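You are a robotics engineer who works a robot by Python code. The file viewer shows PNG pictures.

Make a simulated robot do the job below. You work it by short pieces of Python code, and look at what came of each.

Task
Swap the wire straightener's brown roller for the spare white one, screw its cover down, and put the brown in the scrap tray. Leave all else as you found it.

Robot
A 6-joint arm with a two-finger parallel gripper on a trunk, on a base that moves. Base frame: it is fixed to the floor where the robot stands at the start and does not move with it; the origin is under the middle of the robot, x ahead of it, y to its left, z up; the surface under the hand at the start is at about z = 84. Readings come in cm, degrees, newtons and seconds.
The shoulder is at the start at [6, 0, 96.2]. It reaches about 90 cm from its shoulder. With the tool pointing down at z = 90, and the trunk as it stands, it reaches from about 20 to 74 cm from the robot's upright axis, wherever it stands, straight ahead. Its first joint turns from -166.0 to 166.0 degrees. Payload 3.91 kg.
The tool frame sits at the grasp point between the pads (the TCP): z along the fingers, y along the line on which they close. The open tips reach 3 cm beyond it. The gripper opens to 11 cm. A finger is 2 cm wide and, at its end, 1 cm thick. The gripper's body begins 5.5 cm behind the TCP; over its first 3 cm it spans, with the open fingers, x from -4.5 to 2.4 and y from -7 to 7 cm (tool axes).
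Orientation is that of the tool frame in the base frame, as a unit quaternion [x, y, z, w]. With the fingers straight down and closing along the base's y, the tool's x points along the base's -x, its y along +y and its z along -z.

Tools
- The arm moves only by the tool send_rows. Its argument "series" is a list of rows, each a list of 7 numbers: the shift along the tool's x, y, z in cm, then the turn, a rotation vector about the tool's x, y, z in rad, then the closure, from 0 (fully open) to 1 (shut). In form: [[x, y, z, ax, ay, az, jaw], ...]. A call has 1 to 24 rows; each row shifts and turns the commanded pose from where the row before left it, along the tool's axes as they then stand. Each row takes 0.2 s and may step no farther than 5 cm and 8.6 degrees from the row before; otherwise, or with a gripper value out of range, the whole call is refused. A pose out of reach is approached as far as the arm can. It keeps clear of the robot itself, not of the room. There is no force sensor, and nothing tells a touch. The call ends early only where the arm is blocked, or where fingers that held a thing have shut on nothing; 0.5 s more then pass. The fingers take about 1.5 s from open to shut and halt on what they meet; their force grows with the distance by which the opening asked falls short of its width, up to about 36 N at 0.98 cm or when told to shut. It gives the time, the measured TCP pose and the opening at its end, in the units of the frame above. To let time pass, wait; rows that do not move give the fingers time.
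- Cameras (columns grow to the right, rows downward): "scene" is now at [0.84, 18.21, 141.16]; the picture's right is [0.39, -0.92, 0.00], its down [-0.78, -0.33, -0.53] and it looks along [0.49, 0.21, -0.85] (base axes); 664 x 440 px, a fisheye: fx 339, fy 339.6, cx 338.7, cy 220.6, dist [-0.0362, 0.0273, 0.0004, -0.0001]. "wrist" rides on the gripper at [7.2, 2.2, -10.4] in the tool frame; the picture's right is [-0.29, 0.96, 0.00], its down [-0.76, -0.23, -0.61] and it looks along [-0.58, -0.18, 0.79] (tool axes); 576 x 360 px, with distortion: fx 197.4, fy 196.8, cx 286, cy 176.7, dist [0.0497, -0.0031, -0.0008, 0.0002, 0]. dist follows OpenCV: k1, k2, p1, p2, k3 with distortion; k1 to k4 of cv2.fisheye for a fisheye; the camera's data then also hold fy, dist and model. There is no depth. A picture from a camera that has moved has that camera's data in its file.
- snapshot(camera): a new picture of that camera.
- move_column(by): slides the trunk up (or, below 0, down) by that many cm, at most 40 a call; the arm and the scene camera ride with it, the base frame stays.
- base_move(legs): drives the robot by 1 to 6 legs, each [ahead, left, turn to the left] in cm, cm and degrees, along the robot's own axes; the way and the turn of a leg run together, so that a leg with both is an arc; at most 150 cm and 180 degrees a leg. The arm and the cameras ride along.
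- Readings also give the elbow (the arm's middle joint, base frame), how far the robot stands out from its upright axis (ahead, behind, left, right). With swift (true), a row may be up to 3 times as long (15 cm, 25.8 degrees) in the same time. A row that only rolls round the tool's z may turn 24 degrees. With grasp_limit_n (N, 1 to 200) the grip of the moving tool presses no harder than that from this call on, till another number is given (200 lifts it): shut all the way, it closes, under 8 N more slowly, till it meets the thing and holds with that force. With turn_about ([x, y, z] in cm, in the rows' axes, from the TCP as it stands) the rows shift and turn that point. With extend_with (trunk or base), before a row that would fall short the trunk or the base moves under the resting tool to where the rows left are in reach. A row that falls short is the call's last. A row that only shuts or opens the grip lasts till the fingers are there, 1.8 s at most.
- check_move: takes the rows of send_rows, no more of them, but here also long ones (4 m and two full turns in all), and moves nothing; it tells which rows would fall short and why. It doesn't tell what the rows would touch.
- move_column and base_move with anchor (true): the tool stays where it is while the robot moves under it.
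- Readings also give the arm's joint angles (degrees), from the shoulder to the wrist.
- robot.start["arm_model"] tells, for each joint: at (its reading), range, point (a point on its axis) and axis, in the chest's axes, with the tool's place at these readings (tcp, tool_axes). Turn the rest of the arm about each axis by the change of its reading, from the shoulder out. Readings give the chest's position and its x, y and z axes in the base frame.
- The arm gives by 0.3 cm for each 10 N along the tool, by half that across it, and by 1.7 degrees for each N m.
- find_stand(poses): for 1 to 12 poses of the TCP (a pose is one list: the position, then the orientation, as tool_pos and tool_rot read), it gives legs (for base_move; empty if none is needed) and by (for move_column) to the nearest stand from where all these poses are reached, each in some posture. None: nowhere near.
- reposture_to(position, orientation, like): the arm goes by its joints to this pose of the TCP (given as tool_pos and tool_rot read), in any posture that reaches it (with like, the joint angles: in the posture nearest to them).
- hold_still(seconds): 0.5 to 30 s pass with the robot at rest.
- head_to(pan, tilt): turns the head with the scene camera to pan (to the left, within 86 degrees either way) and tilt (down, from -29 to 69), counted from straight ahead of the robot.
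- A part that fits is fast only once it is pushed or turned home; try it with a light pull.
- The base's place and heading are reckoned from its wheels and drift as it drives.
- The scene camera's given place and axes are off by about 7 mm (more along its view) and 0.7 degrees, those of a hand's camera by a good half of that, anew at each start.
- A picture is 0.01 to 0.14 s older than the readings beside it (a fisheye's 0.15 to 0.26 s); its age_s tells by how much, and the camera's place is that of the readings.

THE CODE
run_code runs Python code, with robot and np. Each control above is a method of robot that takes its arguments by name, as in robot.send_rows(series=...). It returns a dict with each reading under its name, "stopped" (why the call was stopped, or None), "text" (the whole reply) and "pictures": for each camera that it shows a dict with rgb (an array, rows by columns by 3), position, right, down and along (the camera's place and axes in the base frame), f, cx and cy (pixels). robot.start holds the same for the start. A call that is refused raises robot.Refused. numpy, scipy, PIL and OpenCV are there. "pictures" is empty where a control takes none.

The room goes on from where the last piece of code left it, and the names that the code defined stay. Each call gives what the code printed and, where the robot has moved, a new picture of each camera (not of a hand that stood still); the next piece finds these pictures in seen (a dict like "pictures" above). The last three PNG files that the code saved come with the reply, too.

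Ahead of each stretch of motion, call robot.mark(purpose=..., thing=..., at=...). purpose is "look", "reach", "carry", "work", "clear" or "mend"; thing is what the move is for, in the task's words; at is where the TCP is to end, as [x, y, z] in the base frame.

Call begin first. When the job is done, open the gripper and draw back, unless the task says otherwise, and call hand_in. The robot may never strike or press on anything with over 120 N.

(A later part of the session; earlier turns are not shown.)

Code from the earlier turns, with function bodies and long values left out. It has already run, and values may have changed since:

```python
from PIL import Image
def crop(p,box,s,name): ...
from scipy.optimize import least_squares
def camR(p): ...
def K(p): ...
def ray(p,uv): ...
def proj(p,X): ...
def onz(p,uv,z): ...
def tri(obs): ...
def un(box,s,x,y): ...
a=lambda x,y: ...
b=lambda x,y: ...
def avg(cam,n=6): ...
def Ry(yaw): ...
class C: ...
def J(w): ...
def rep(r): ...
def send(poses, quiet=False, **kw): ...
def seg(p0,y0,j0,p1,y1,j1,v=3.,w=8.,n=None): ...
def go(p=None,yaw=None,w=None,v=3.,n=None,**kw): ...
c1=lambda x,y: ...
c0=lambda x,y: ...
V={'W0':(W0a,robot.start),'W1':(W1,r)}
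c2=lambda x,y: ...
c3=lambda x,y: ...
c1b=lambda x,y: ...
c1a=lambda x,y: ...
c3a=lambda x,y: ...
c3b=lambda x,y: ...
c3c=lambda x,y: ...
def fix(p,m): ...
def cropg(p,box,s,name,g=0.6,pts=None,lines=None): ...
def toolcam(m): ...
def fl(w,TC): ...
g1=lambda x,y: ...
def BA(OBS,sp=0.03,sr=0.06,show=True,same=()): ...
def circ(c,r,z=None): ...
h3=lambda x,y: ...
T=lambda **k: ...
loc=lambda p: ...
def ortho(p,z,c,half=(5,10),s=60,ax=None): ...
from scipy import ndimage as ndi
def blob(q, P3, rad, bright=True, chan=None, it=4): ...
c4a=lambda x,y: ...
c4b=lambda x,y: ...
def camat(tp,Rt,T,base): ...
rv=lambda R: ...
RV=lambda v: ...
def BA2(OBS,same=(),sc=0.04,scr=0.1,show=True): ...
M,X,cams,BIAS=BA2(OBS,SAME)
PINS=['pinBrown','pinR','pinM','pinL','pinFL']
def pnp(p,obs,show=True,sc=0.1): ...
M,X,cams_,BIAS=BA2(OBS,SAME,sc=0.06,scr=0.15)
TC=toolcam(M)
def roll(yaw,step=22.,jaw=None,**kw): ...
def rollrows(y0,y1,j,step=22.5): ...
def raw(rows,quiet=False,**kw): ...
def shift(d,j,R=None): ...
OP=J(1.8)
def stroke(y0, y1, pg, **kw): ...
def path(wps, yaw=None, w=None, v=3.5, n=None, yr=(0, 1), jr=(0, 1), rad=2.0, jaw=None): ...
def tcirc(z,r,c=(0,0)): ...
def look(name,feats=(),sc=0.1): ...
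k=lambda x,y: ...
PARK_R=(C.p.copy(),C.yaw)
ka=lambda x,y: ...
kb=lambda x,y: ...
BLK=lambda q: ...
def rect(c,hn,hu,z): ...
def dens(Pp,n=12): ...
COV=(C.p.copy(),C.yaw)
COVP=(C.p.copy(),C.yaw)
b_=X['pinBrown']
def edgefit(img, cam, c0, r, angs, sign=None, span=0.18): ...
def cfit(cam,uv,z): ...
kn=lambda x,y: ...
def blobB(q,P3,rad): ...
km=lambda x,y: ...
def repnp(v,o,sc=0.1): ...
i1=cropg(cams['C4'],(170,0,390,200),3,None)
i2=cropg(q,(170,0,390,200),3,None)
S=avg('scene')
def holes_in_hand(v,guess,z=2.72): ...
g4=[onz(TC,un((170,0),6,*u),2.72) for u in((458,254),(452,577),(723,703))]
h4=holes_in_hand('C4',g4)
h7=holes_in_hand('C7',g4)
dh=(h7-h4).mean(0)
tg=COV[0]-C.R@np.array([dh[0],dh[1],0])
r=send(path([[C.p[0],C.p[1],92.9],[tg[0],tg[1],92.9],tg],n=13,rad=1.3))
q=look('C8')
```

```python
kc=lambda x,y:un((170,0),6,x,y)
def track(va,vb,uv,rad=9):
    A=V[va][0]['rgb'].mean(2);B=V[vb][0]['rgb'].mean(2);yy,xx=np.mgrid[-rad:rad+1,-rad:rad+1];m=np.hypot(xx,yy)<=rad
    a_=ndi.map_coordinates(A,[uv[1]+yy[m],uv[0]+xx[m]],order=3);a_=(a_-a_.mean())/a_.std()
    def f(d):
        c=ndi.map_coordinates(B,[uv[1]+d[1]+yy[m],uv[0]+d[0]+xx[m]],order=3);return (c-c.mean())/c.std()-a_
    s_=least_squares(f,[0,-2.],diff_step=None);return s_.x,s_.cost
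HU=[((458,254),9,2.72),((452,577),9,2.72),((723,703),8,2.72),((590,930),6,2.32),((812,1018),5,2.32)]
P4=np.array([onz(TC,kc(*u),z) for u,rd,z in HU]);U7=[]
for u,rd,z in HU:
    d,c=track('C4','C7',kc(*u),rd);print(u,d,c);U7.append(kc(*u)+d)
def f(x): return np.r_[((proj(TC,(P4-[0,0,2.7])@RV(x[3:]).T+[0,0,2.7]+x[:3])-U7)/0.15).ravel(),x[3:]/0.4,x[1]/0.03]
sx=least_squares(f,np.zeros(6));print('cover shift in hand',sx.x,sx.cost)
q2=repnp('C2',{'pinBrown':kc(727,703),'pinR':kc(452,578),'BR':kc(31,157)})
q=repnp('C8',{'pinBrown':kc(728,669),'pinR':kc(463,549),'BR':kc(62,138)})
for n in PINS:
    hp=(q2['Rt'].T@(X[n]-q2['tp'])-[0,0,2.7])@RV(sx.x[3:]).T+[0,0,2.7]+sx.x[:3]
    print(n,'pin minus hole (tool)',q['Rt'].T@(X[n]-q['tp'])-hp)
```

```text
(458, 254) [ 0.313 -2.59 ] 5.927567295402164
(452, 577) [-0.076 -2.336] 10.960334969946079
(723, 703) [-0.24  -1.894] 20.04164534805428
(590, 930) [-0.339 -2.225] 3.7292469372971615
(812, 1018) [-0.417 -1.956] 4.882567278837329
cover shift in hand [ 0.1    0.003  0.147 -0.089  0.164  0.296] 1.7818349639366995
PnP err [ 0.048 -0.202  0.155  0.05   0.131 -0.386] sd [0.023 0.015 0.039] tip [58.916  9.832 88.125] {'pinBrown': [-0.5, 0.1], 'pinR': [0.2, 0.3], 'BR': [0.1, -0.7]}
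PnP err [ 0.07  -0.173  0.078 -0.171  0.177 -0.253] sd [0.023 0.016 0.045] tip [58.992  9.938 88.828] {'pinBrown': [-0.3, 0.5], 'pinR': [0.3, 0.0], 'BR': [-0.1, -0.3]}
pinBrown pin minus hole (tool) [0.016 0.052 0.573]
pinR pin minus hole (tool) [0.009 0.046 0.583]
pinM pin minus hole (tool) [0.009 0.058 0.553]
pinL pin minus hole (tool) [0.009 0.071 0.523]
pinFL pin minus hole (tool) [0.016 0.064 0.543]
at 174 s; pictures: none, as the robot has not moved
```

```python
r=raw([[0.01,0.05,0.05,0,0,0,1]]+[[0,0,d,0,0,0,1] for d in (0.15,0.2,0.2,0.15)])
print(C.p)
q=look('C9',['pinBrown','pinR'])
cropg(q,(170,0,390,200),6,'a.png',g=0.9)
```

```text
t 175.6 pos [58.93, 10.07, 91.15] err [ 0.05 -0.05  0.15] rerr [-0.15  0.17 -0.11] w 4.92 J [-10.7, 43.3, 0.0, 64.3, 0.0, 72.6, -72.4] stop None
[58.88  10.116 91.   ]
PnP err [ 0.079 -0.14   0.158 -0.038  0.154 -0.052] sd [0.018 0.017 0.048] tip [58.952  9.974 88.158] {'pinBrown': [0.0, 0.1], 'pinR': [-0.1, -0.1]}
at 176 s; pictures: scene, wrist, a.png
```

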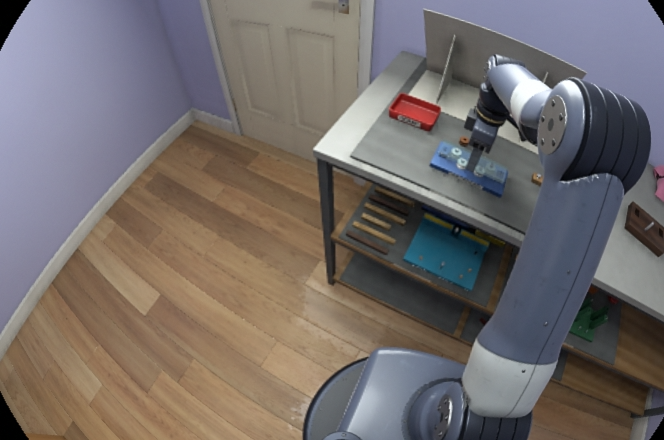

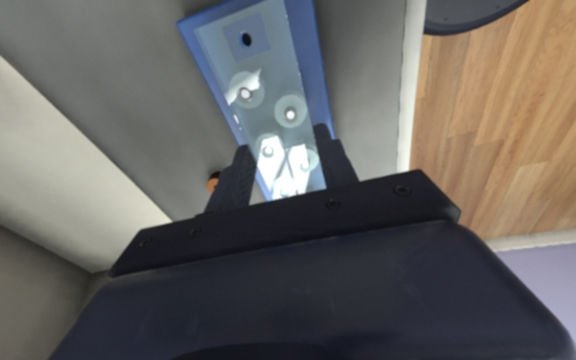

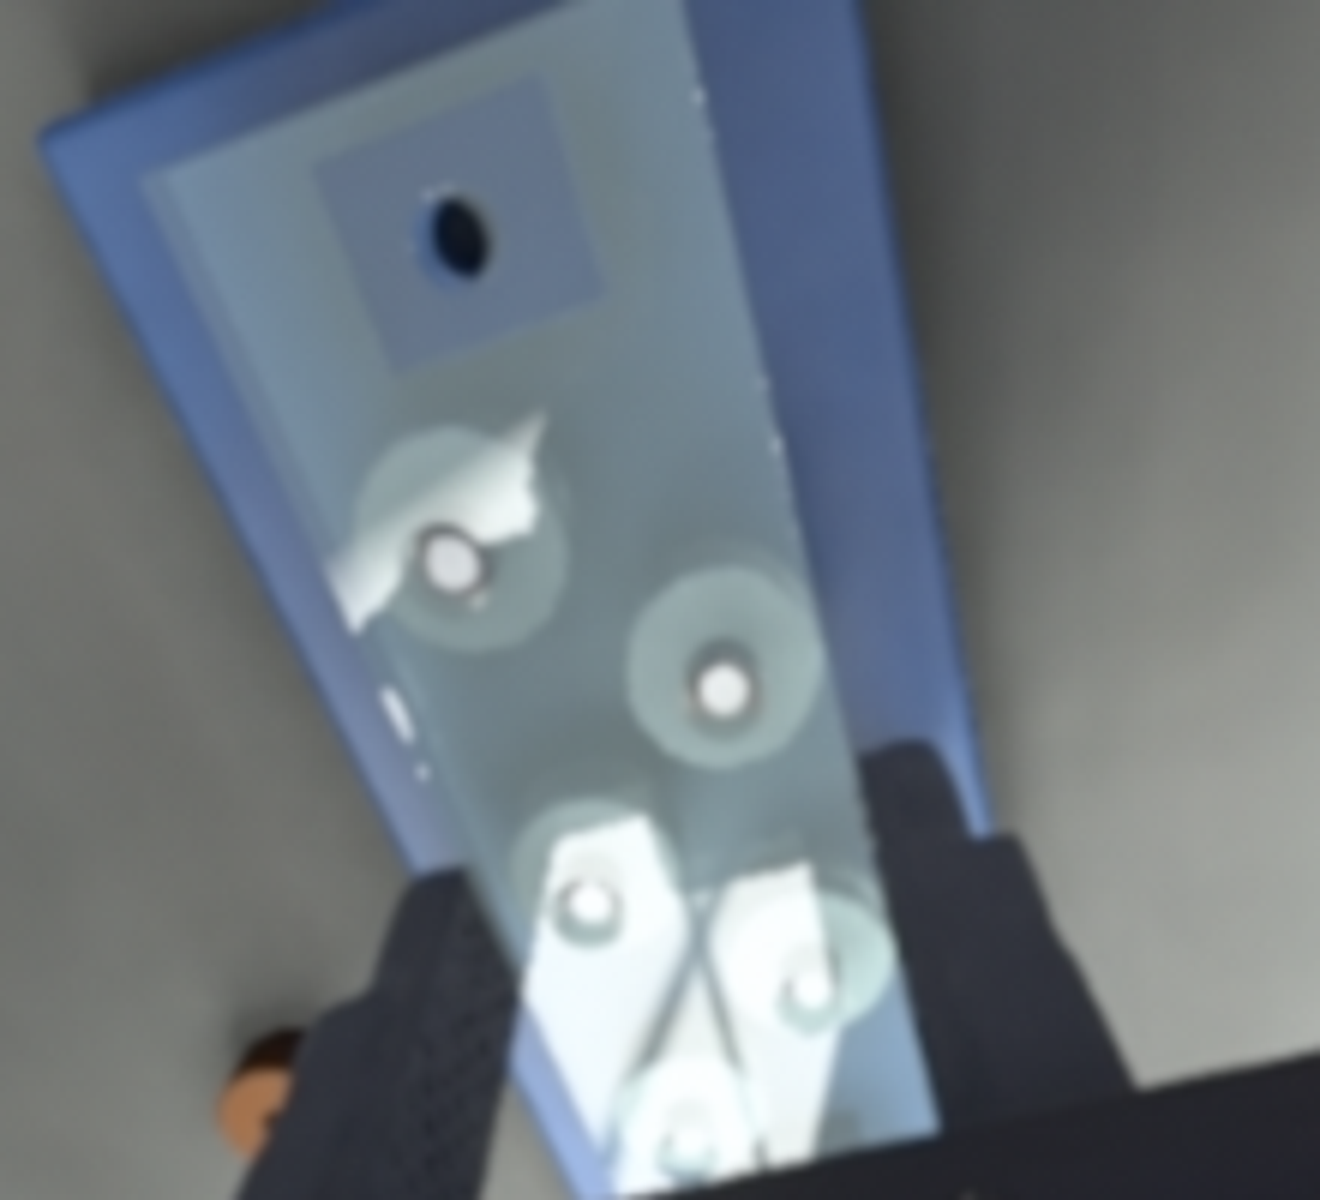

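```python
robot.mark(purpose='clear',thing='cover',at=[C.p[0],C.p[1],93.5])
raw([[0,0,0,0,0,0,J(6.0)]],grasp_limit_n=200)
q=look('C10',['pinBrown','pinR']);cropg(q,(170,0,390,200),6,'a.png',g=0.9)
h=X['holeR'];tg=PARK_R[0].copy()+[0,0.04,0];tg[2]=89.47
robot.mark(purpose='reach',thing='right cover screw',at=tg.tolist())
r=send(path([[C.p[0],C.p[1],94.0],[tg[0],tg[1],93.0],tg],yaw=83,w=2.0,n=14,jr=(0.25,0.75),rad=2))
q=look('R1');print('hole in tool',q['Rt'].T@(h-q['tp']))
cropg(q,(245,100,325,180),15,'b.png',g=0.7,lines=[BLK(q),tcirc(2.5,.5,(0,-.04))])
```

```text
t 176.2 pos [58.92, 10.01, 90.93] err [ 0.04 -0.11 -0.07] rerr [-0.16  0.01 -0.11] w 6.03 J [-10.7, 43.3, 0.0, 64.7, -0.1, 72.1, -72.4] stop None
PnP err [ 0.072 -0.14  -0.022 -0.111  0.089 -0.028] sd [0.018 0.016 0.049] tip [58.947  9.97  87.978] {'pinBrown': [-0.1, -0.1], 'pinR': [0.0, 0.1]}
t 179.4 pos [63.26, -11.7, 89.47] err [-0.04 -0.14  0.  ] rerr [ 0.24 -0.1  -0.22] w 1.95 J [11.7, 51.3, 0.0, 53.1, 0.2, 75.4, -94.4] stop None
PnP err [-0.014 -0.162  0.032  0.135 -0.046 -0.261] sd [0.054 0.066 0.055] tip [ 63.285 -11.715  86.502] {}
hole in tool [ 0.008 -0.087  3.24 ]
at 179 s; pictures: scene, wrist, a.png, b.png
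```

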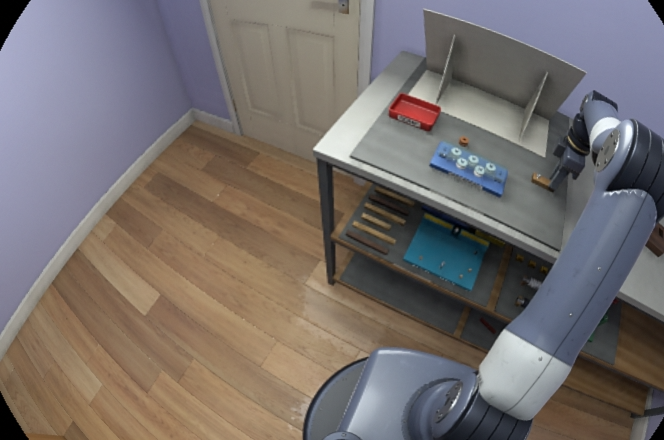

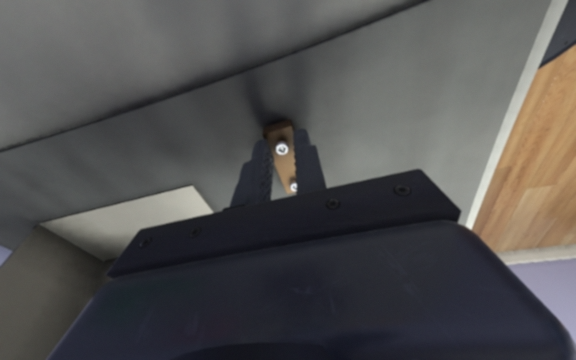

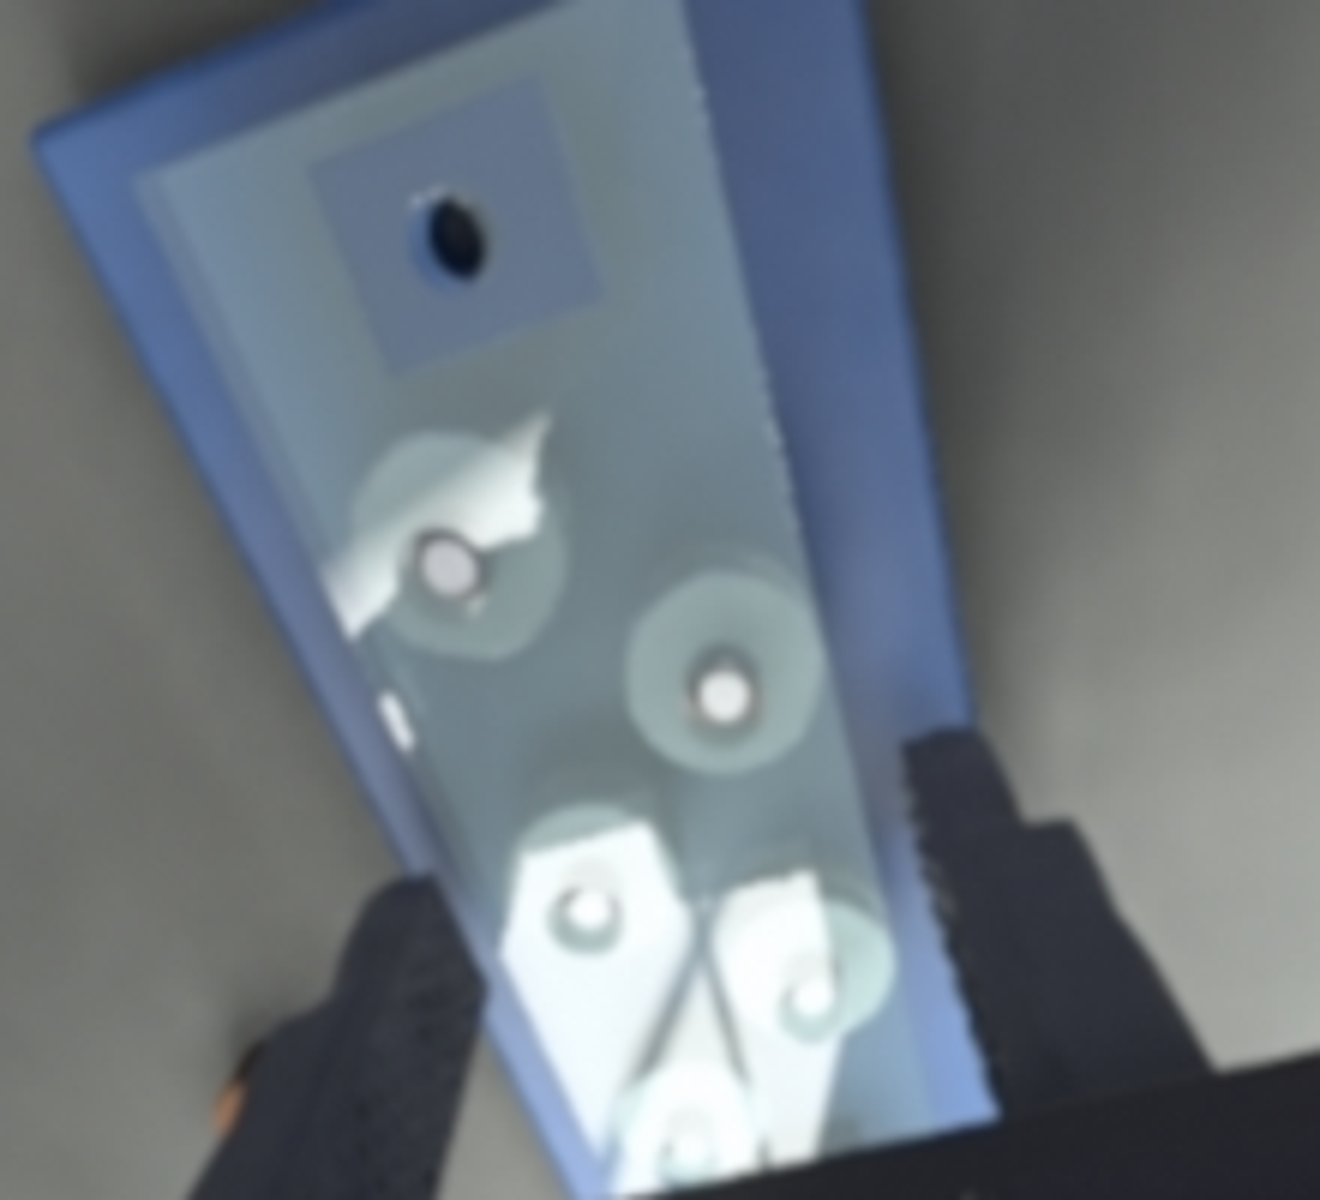

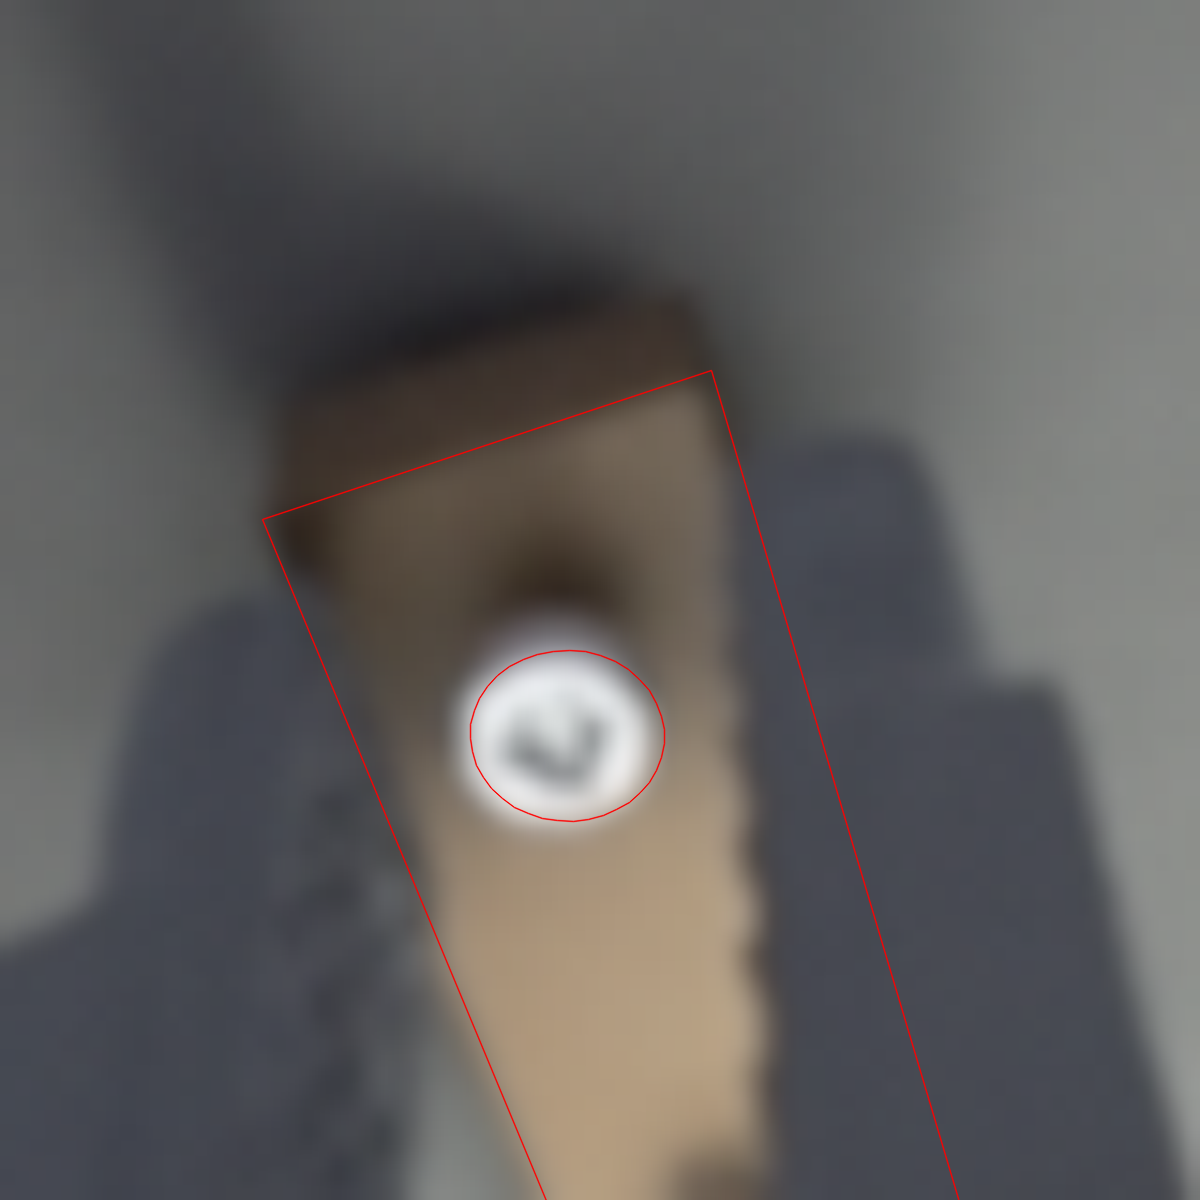

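```python
r=raw([[0,-0.06,0,0,0,0,J(1.6)],[0,0,0,0,0,0,1]]);assert 0.85<r['grip_width']<1.05
s=X['scrR'];tg=[58.03,3.07,93.35]
robot.mark(purpose='carry',thing='right cover screw',at=[58.03,3.07,92.0])
r=send(path([[C.p[0],C.p[1],93.5],[58.6,1.5,94.7],tg],yaw=170,n=15,yr=(0.28,1),rad=1.8))
q=look('R2',['pinR','pinM','pinL','pinFL','pinBrown']);print('axis in tool',q['Rt'].T@(s-q['tp']))
cropg(q,(245,100,325,180),15,'b.png',g=0.7,lines=[tcirc(2.5,.5,(0,-.04)),tcirc(4.3,.3,(0,-.04)),proj(q,circ(s,.33,88.73))])
cropg(q,(245,100,325,180),15,'c.png',g=0.7)
i1=cropg(cams['W15'],(95,110,275,215),7,None,g=1);i2=cropg(q,(100,105,280,210),7,None,g=1);Image.fromarray(np.vstack([i1,i2])).save('a.png')
```

```text
t 180.1 pos [63.32, -11.59, 89.44] err [-0.04 -0.02 -0.03] rerr [ 0.16 -0.01 -0.22] w 0.93 J [11.6, 51.5, 0.0, 52.7, 0.2, 75.8, -94.3] stop None
t 183.7 pos [58.14, 3.08, 93.45] err [0.11 0.01 0.1 ] rerr [0.01 0.11 0.13] w 0.93 J [-3.3, 39.2, 0.0, 67.1, 0.0, 73.6, -166.8] stop None
PnP err [ 0.064 -0.062  0.015 -0.16   0.111 -0.038] sd [0.024 0.027 0.042] tip [58.088  3.    90.365] {'pinR': [0.0, 0.3], 'pinM': [0.1, -0.1], 'pinL': [-0.0, -0.2], 'pinFL': [0.1, -0.2], 'pinBrown': [-0.1, 0.1]}
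axis in tool [0.038 0.042 4.338]
at 184 s; pictures: scene, wrist, b.png, c.png, a.png
```

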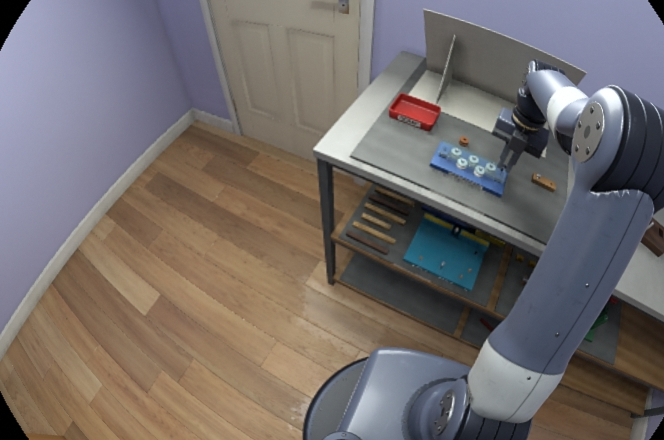

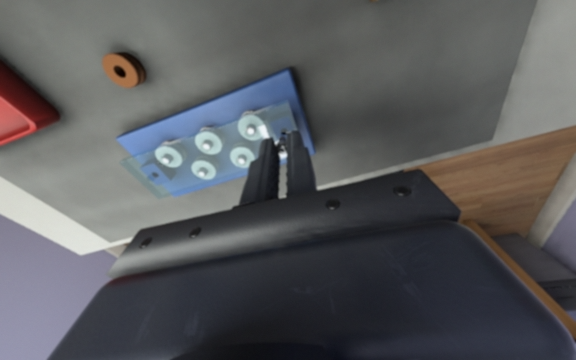

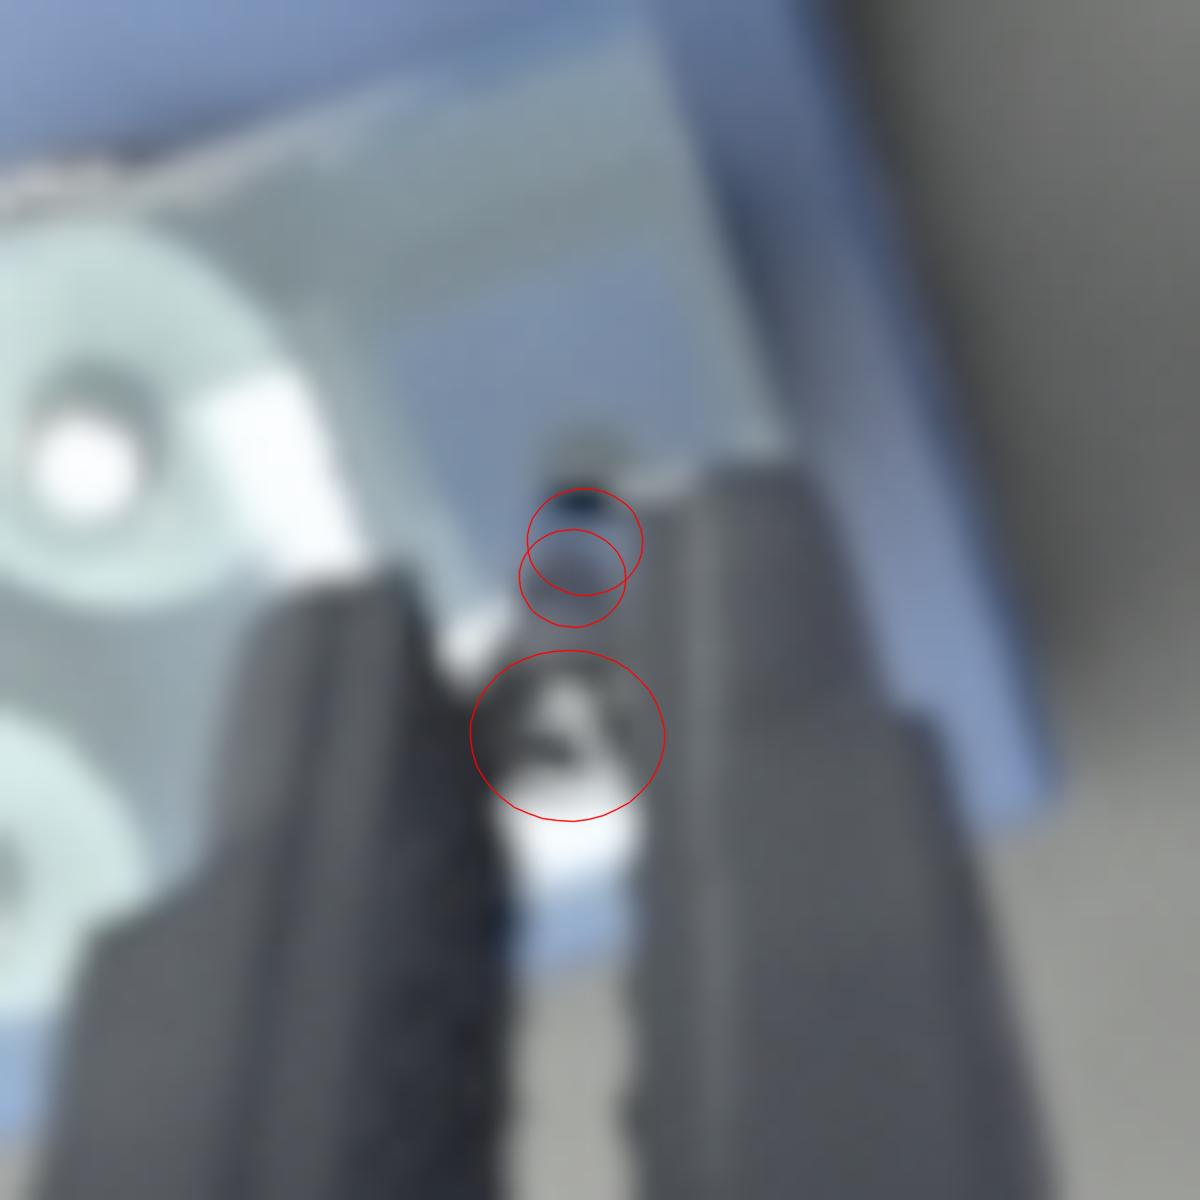

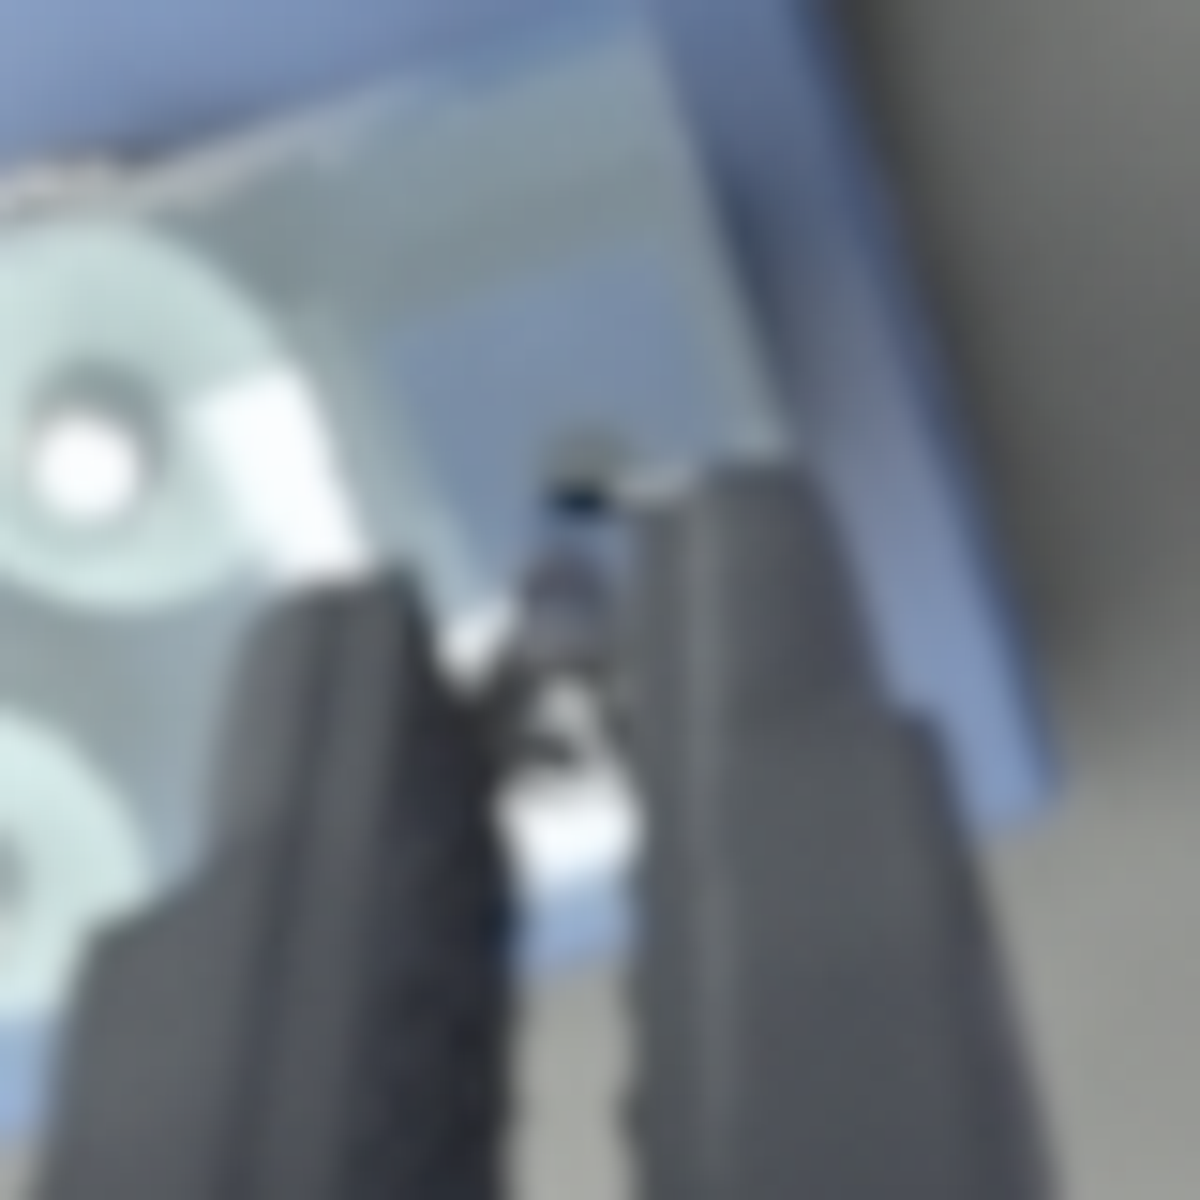

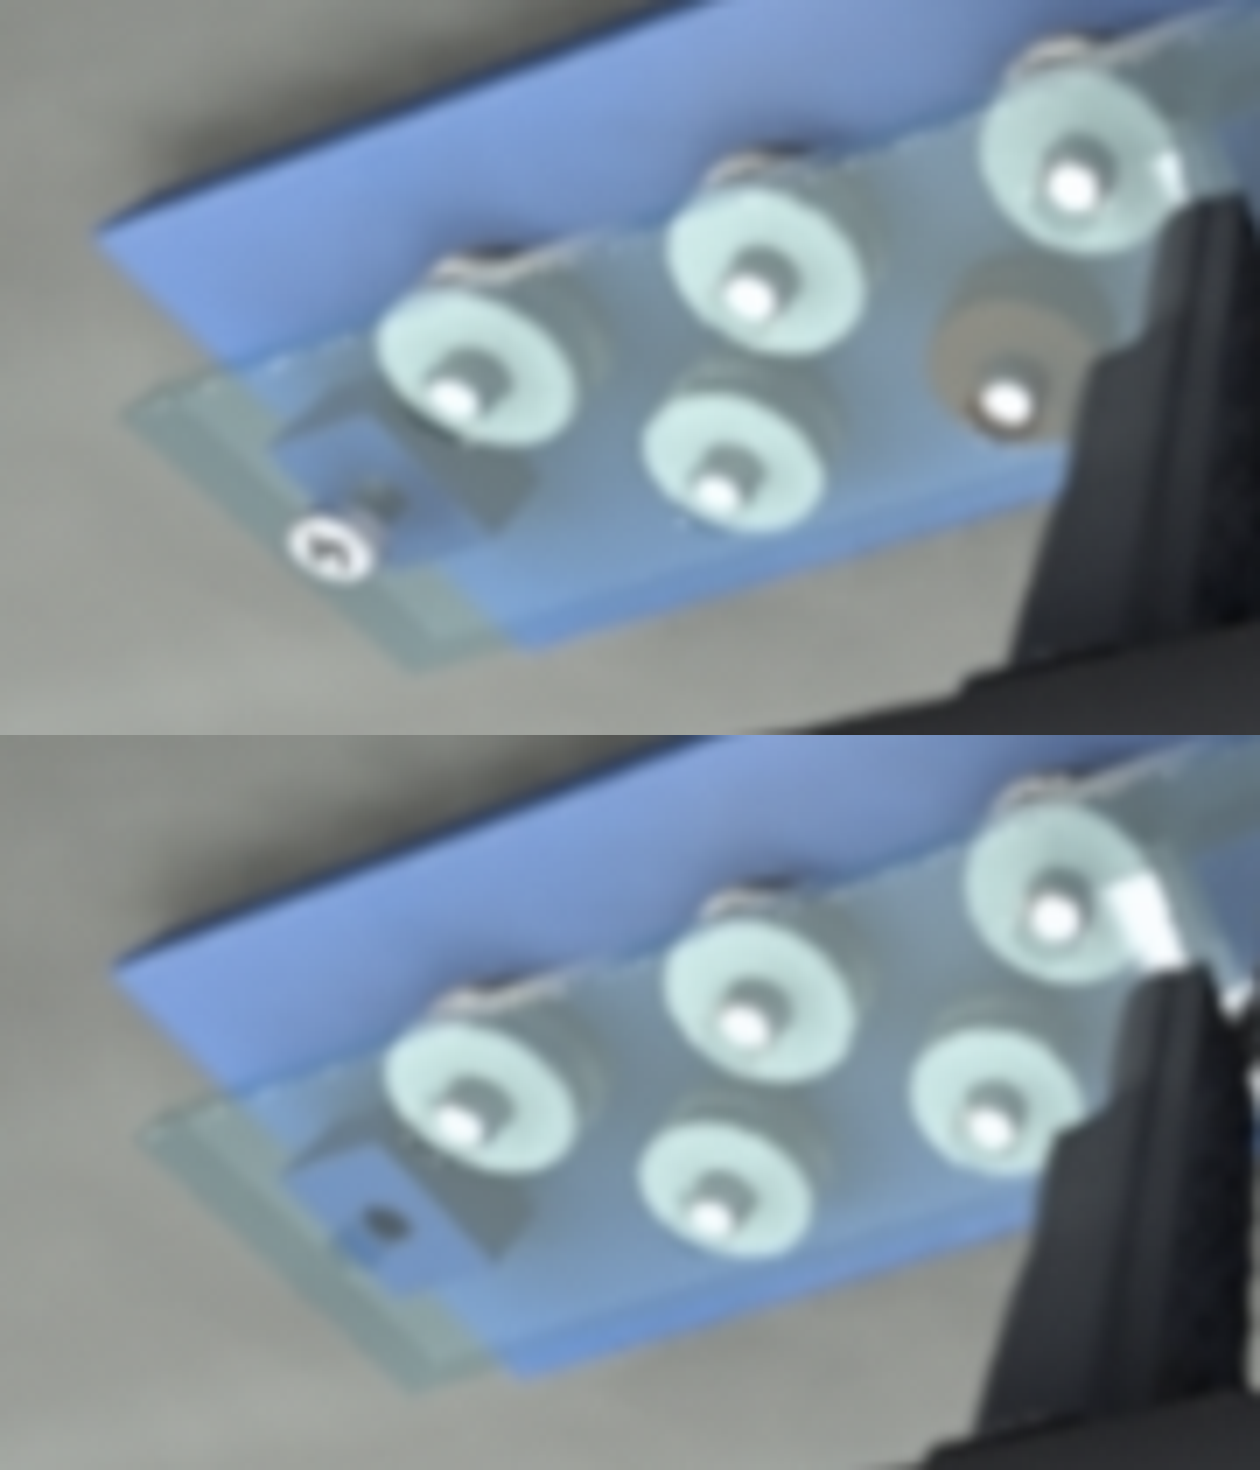

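```python
r=raw([[0.08,0.08,0.1,0,0,0,1]]+[[0,0,d,0,0,0,1] for d in (0.15,0.15,0.15,0.2)])
q=look('R3',PINS,0.2);print('axis in tool',q['Rt'].T@(s-q['tp']))
cropg(q,(245,100,325,180),15,'b.png',g=0.7,lines=[tcirc(2.5,.5,(0,-.04))])
if q['err'][2]<0.15:
    r=raw([[0,0,d,0,0,0,1] for d in (0.25,0.25,0.2)])
    q=look('R4',PINS,0.2);print('axis in tool',q['Rt'].T@(s-q['tp']))
    cropg(q,(245,100,325,180),15,'c.png',g=0.7,lines=[tcirc(2.5,.5,(0,-.04))])
print(C.p)
```

```text
t 184.9 pos [58.16, 2.89, 92.57] err [ 0.07 -0.09 -0.03] rerr [0.01 0.11 0.02] w 0.93 J [-3.2, 39.8, 0.0, 67.5, 0.0, 72.7, -166.8] stop None
PnP err [ 0.087 -0.061  0.025 -0.028  0.126 -0.065] sd [0.025 0.028 0.041] tip [58.176  2.914 89.625] {'pinBrown': [0.1, 0.2], 'pinR': [-0.0, 0.3], 'pinM': [-0.2, -0.2], 'pinL': [-0.0, -0.1], 'pinFL': [0.1, -0.1]}
axis in tool [-0.063 -0.023  3.598]
t 185.7 pos [58.08, 3.04, 92.11] err [-0.01  0.06  0.21] rerr [-0.1   0.12  0.13] w 0.94 J [-3.3, 40.1, 0.0, 68.0, 0.0, 71.9, -166.8] stop None
PnP err [ 0.035 -0.053  0.173 -0.156  0.136 -0.113] sd [0.025 0.028 0.043] tip [58.123  2.916 89.073] {'pinBrown': [-0.0, 0.2], 'pinR': [0.1, 0.3], 'pinM': [-0.1, -0.2], 'pinL': [-0.0, -0.1], 'pinFL': [0.1, -0.3]}
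axis in tool [-0.012 -0.031  3.046]
[58.095  2.977 91.9  ]
at 186 s; pictures: scene, wrist, b.png, c.png
```

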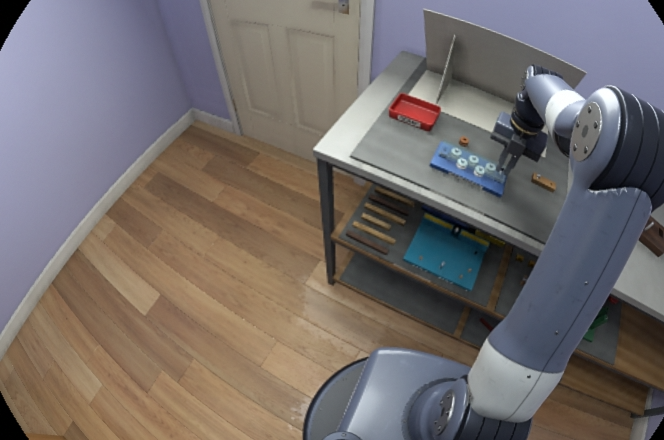

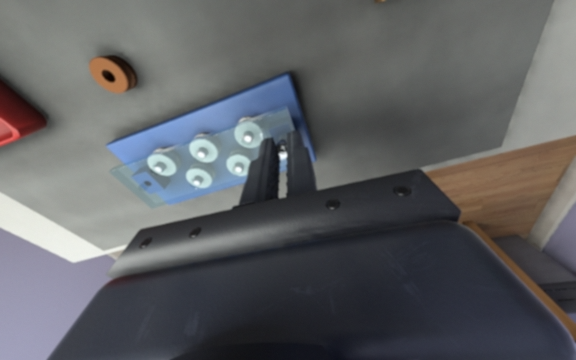

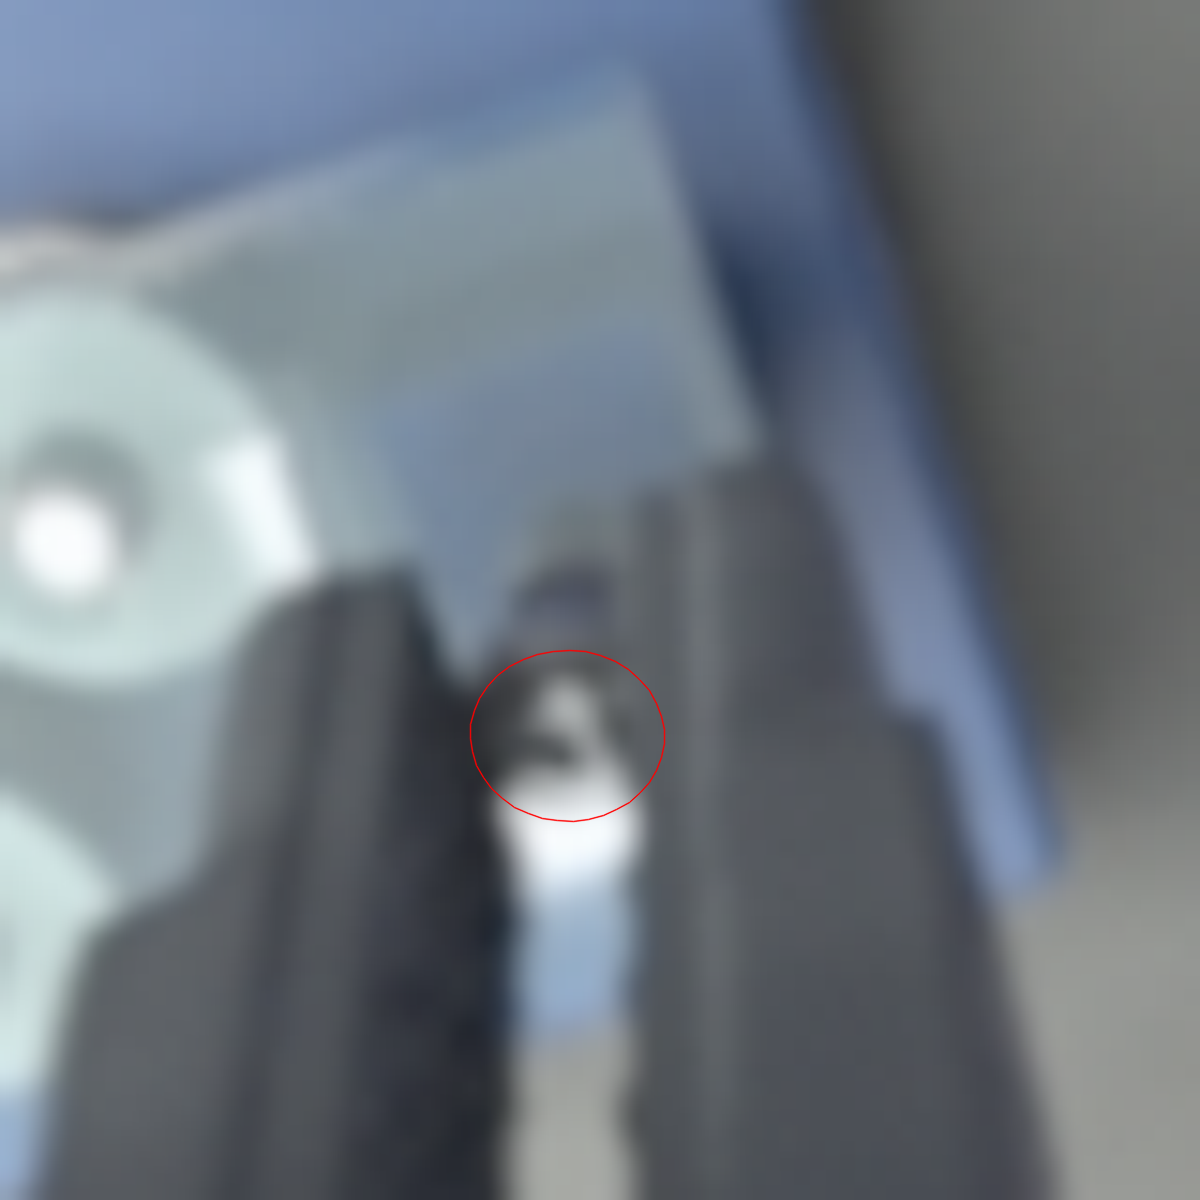

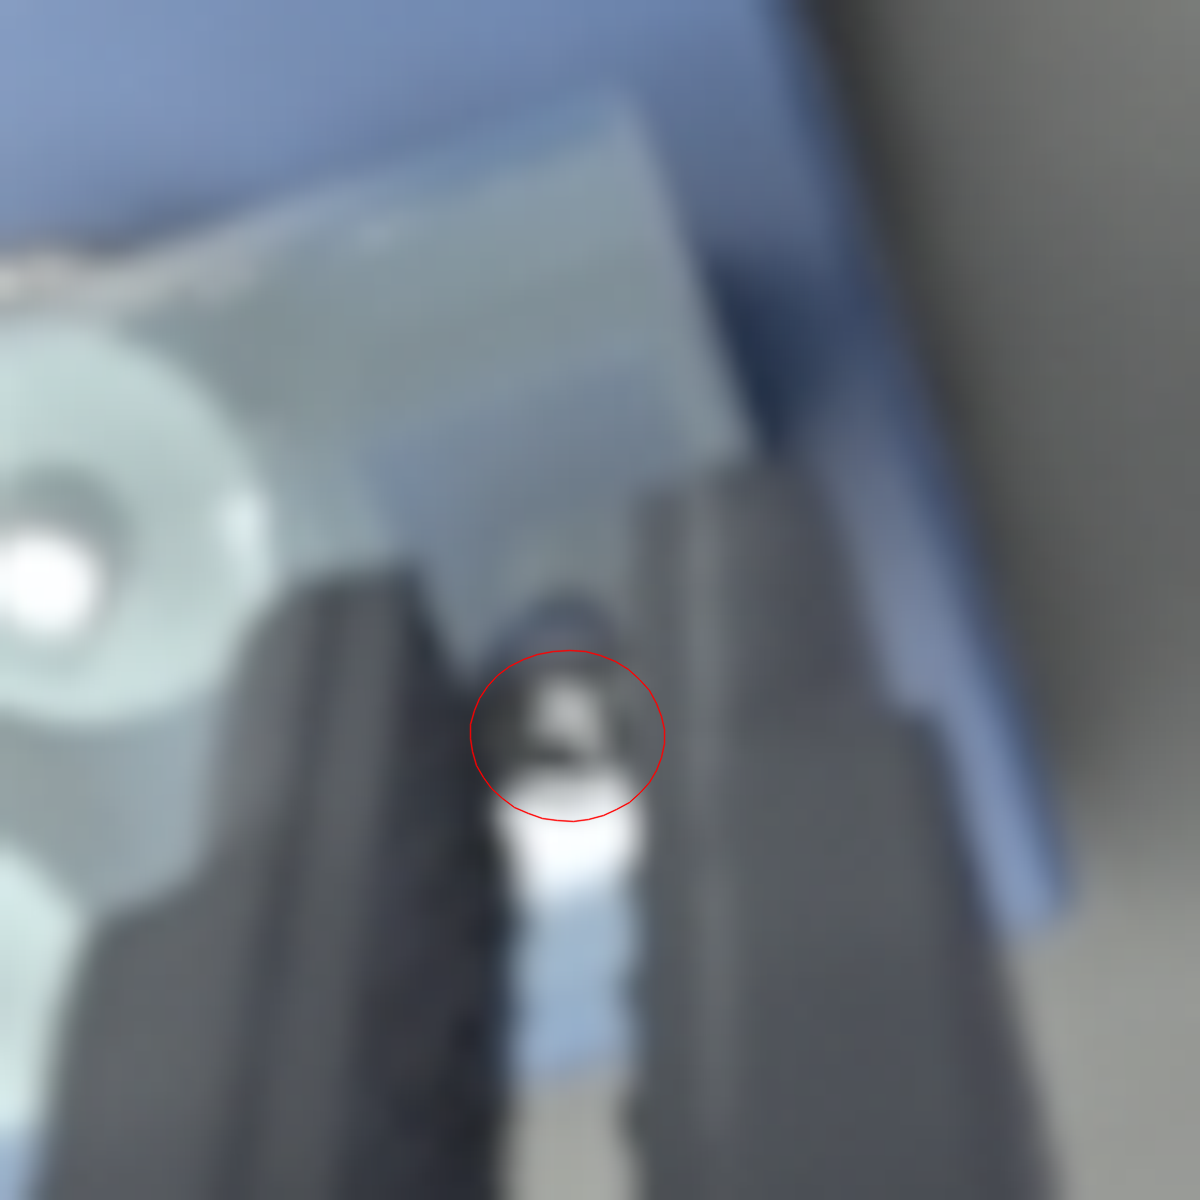

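```python
robot.mark(purpose='work',thing='right cover screw',at=[58.06,3.0,91.78])
r=raw(rollrows(170,150,1,10)+rollrows(150,-165,1))
q=look('R5',PINS+['holeR'],0.2);print('axis in tool',q['Rt'].T@(s-q['tp']))
r=stroke(170,-165,[58.07,3.0,91.9])
q=look('R6',PINS+['holeR'],0.2);print('axis in tool',q['Rt'].T@(s-q['tp']))
raw([[0,0,0,0,0,0,OP]])
q=look('R7',PINS+['holeR'],0.2);print('axis in tool',q['Rt'].T@(s-q['tp']))
cropg(q,(245,115,325,180),15,'a.png',g=0.7,lines=[proj(q,circ(s,.5)),proj(q,circ(s,.5,s[2]+.38))])
```

```text
t 189.4 pos [58.18, 2.91, 92.03] err [ 0.09 -0.07  0.13] rerr [ 0.    0.   -0.41] w 0.93 J [-3.2, 40.1, 0.0, 68.3, 0.1, 71.5, 168.5] stop None
PnP err [ 0.043 -0.064  0.1    0.036  0.027 -0.293] sd [0.014 0.017 0.016] tip [58.136  2.915 89.   ] {'pinBrown': [-0.0, 0.0], 'pinR': [-0.0, 0.3], 'pinM': [-0.0, -0.2], 'pinL': [-0.0, 0.1], 'pinFL': [0.1, -0.2], 'holeR': [-0.1, -0.0]}
axis in tool [-0.011 -0.037  2.973]
t 193.9 pos [58.17, 2.91, 91.95] err [ 0.1  -0.09  0.05] rerr [ 0.11 -0.01  0.02] w 0.94 J [-3.2, 40.3, 0.0, 68.1, 0.0, 71.6, -166.8] stop None
t 197.3 pos [58.23, 2.98, 91.92] err [ 0.16 -0.02  0.02] rerr [ 0.13 -0.1  -0.18] w 0.94 J [-3.2, 40.2, 0.0, 68.3, 0.2, 71.3, 168.3] stop None
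PnP err [ 0.132 -0.076 -0.064  0.187  0.002  0.323] sd [0.014 0.017 0.016] tip [58.202  2.933 88.836] {'pinBrown': [0.1, 0.1], 'pinR': [-0.0, 0.3], 'pinM': [-0.1, -0.2], 'pinL': [0.0, 0.1], 'pinFL': [0.2, -0.1], 'holeR': [-0.1, -0.2]}
axis in tool [-0.079 -0.038  2.809]
t 197.9 pos [58.19, 2.98, 91.92] err [ 0.12 -0.02  0.02] rerr [ 0.23  0.03 -0.3 ] w 1.78 J [-3.1, 40.1, 0.0, 68.4, 0.2, 71.4, 168.4] stop None
PnP err [ 0.037 -0.115 -0.026  0.134  0.075 -0.637] sd [0.014 0.018 0.016] tip [58.103  2.892 88.874] {'pinBrown': [0.1, -0.0], 'pinR': [-0.0, 0.3], 'pinM': [0.0, -0.3], 'pinL': [-0.2, -0.0], 'pinFL': [0.3, -0.1], 'holeR': [-0.0, 0.1]}
axis in tool [ 0.026 -0.051  2.847]
at 198 s; pictures: scene, wrist, a.png
```

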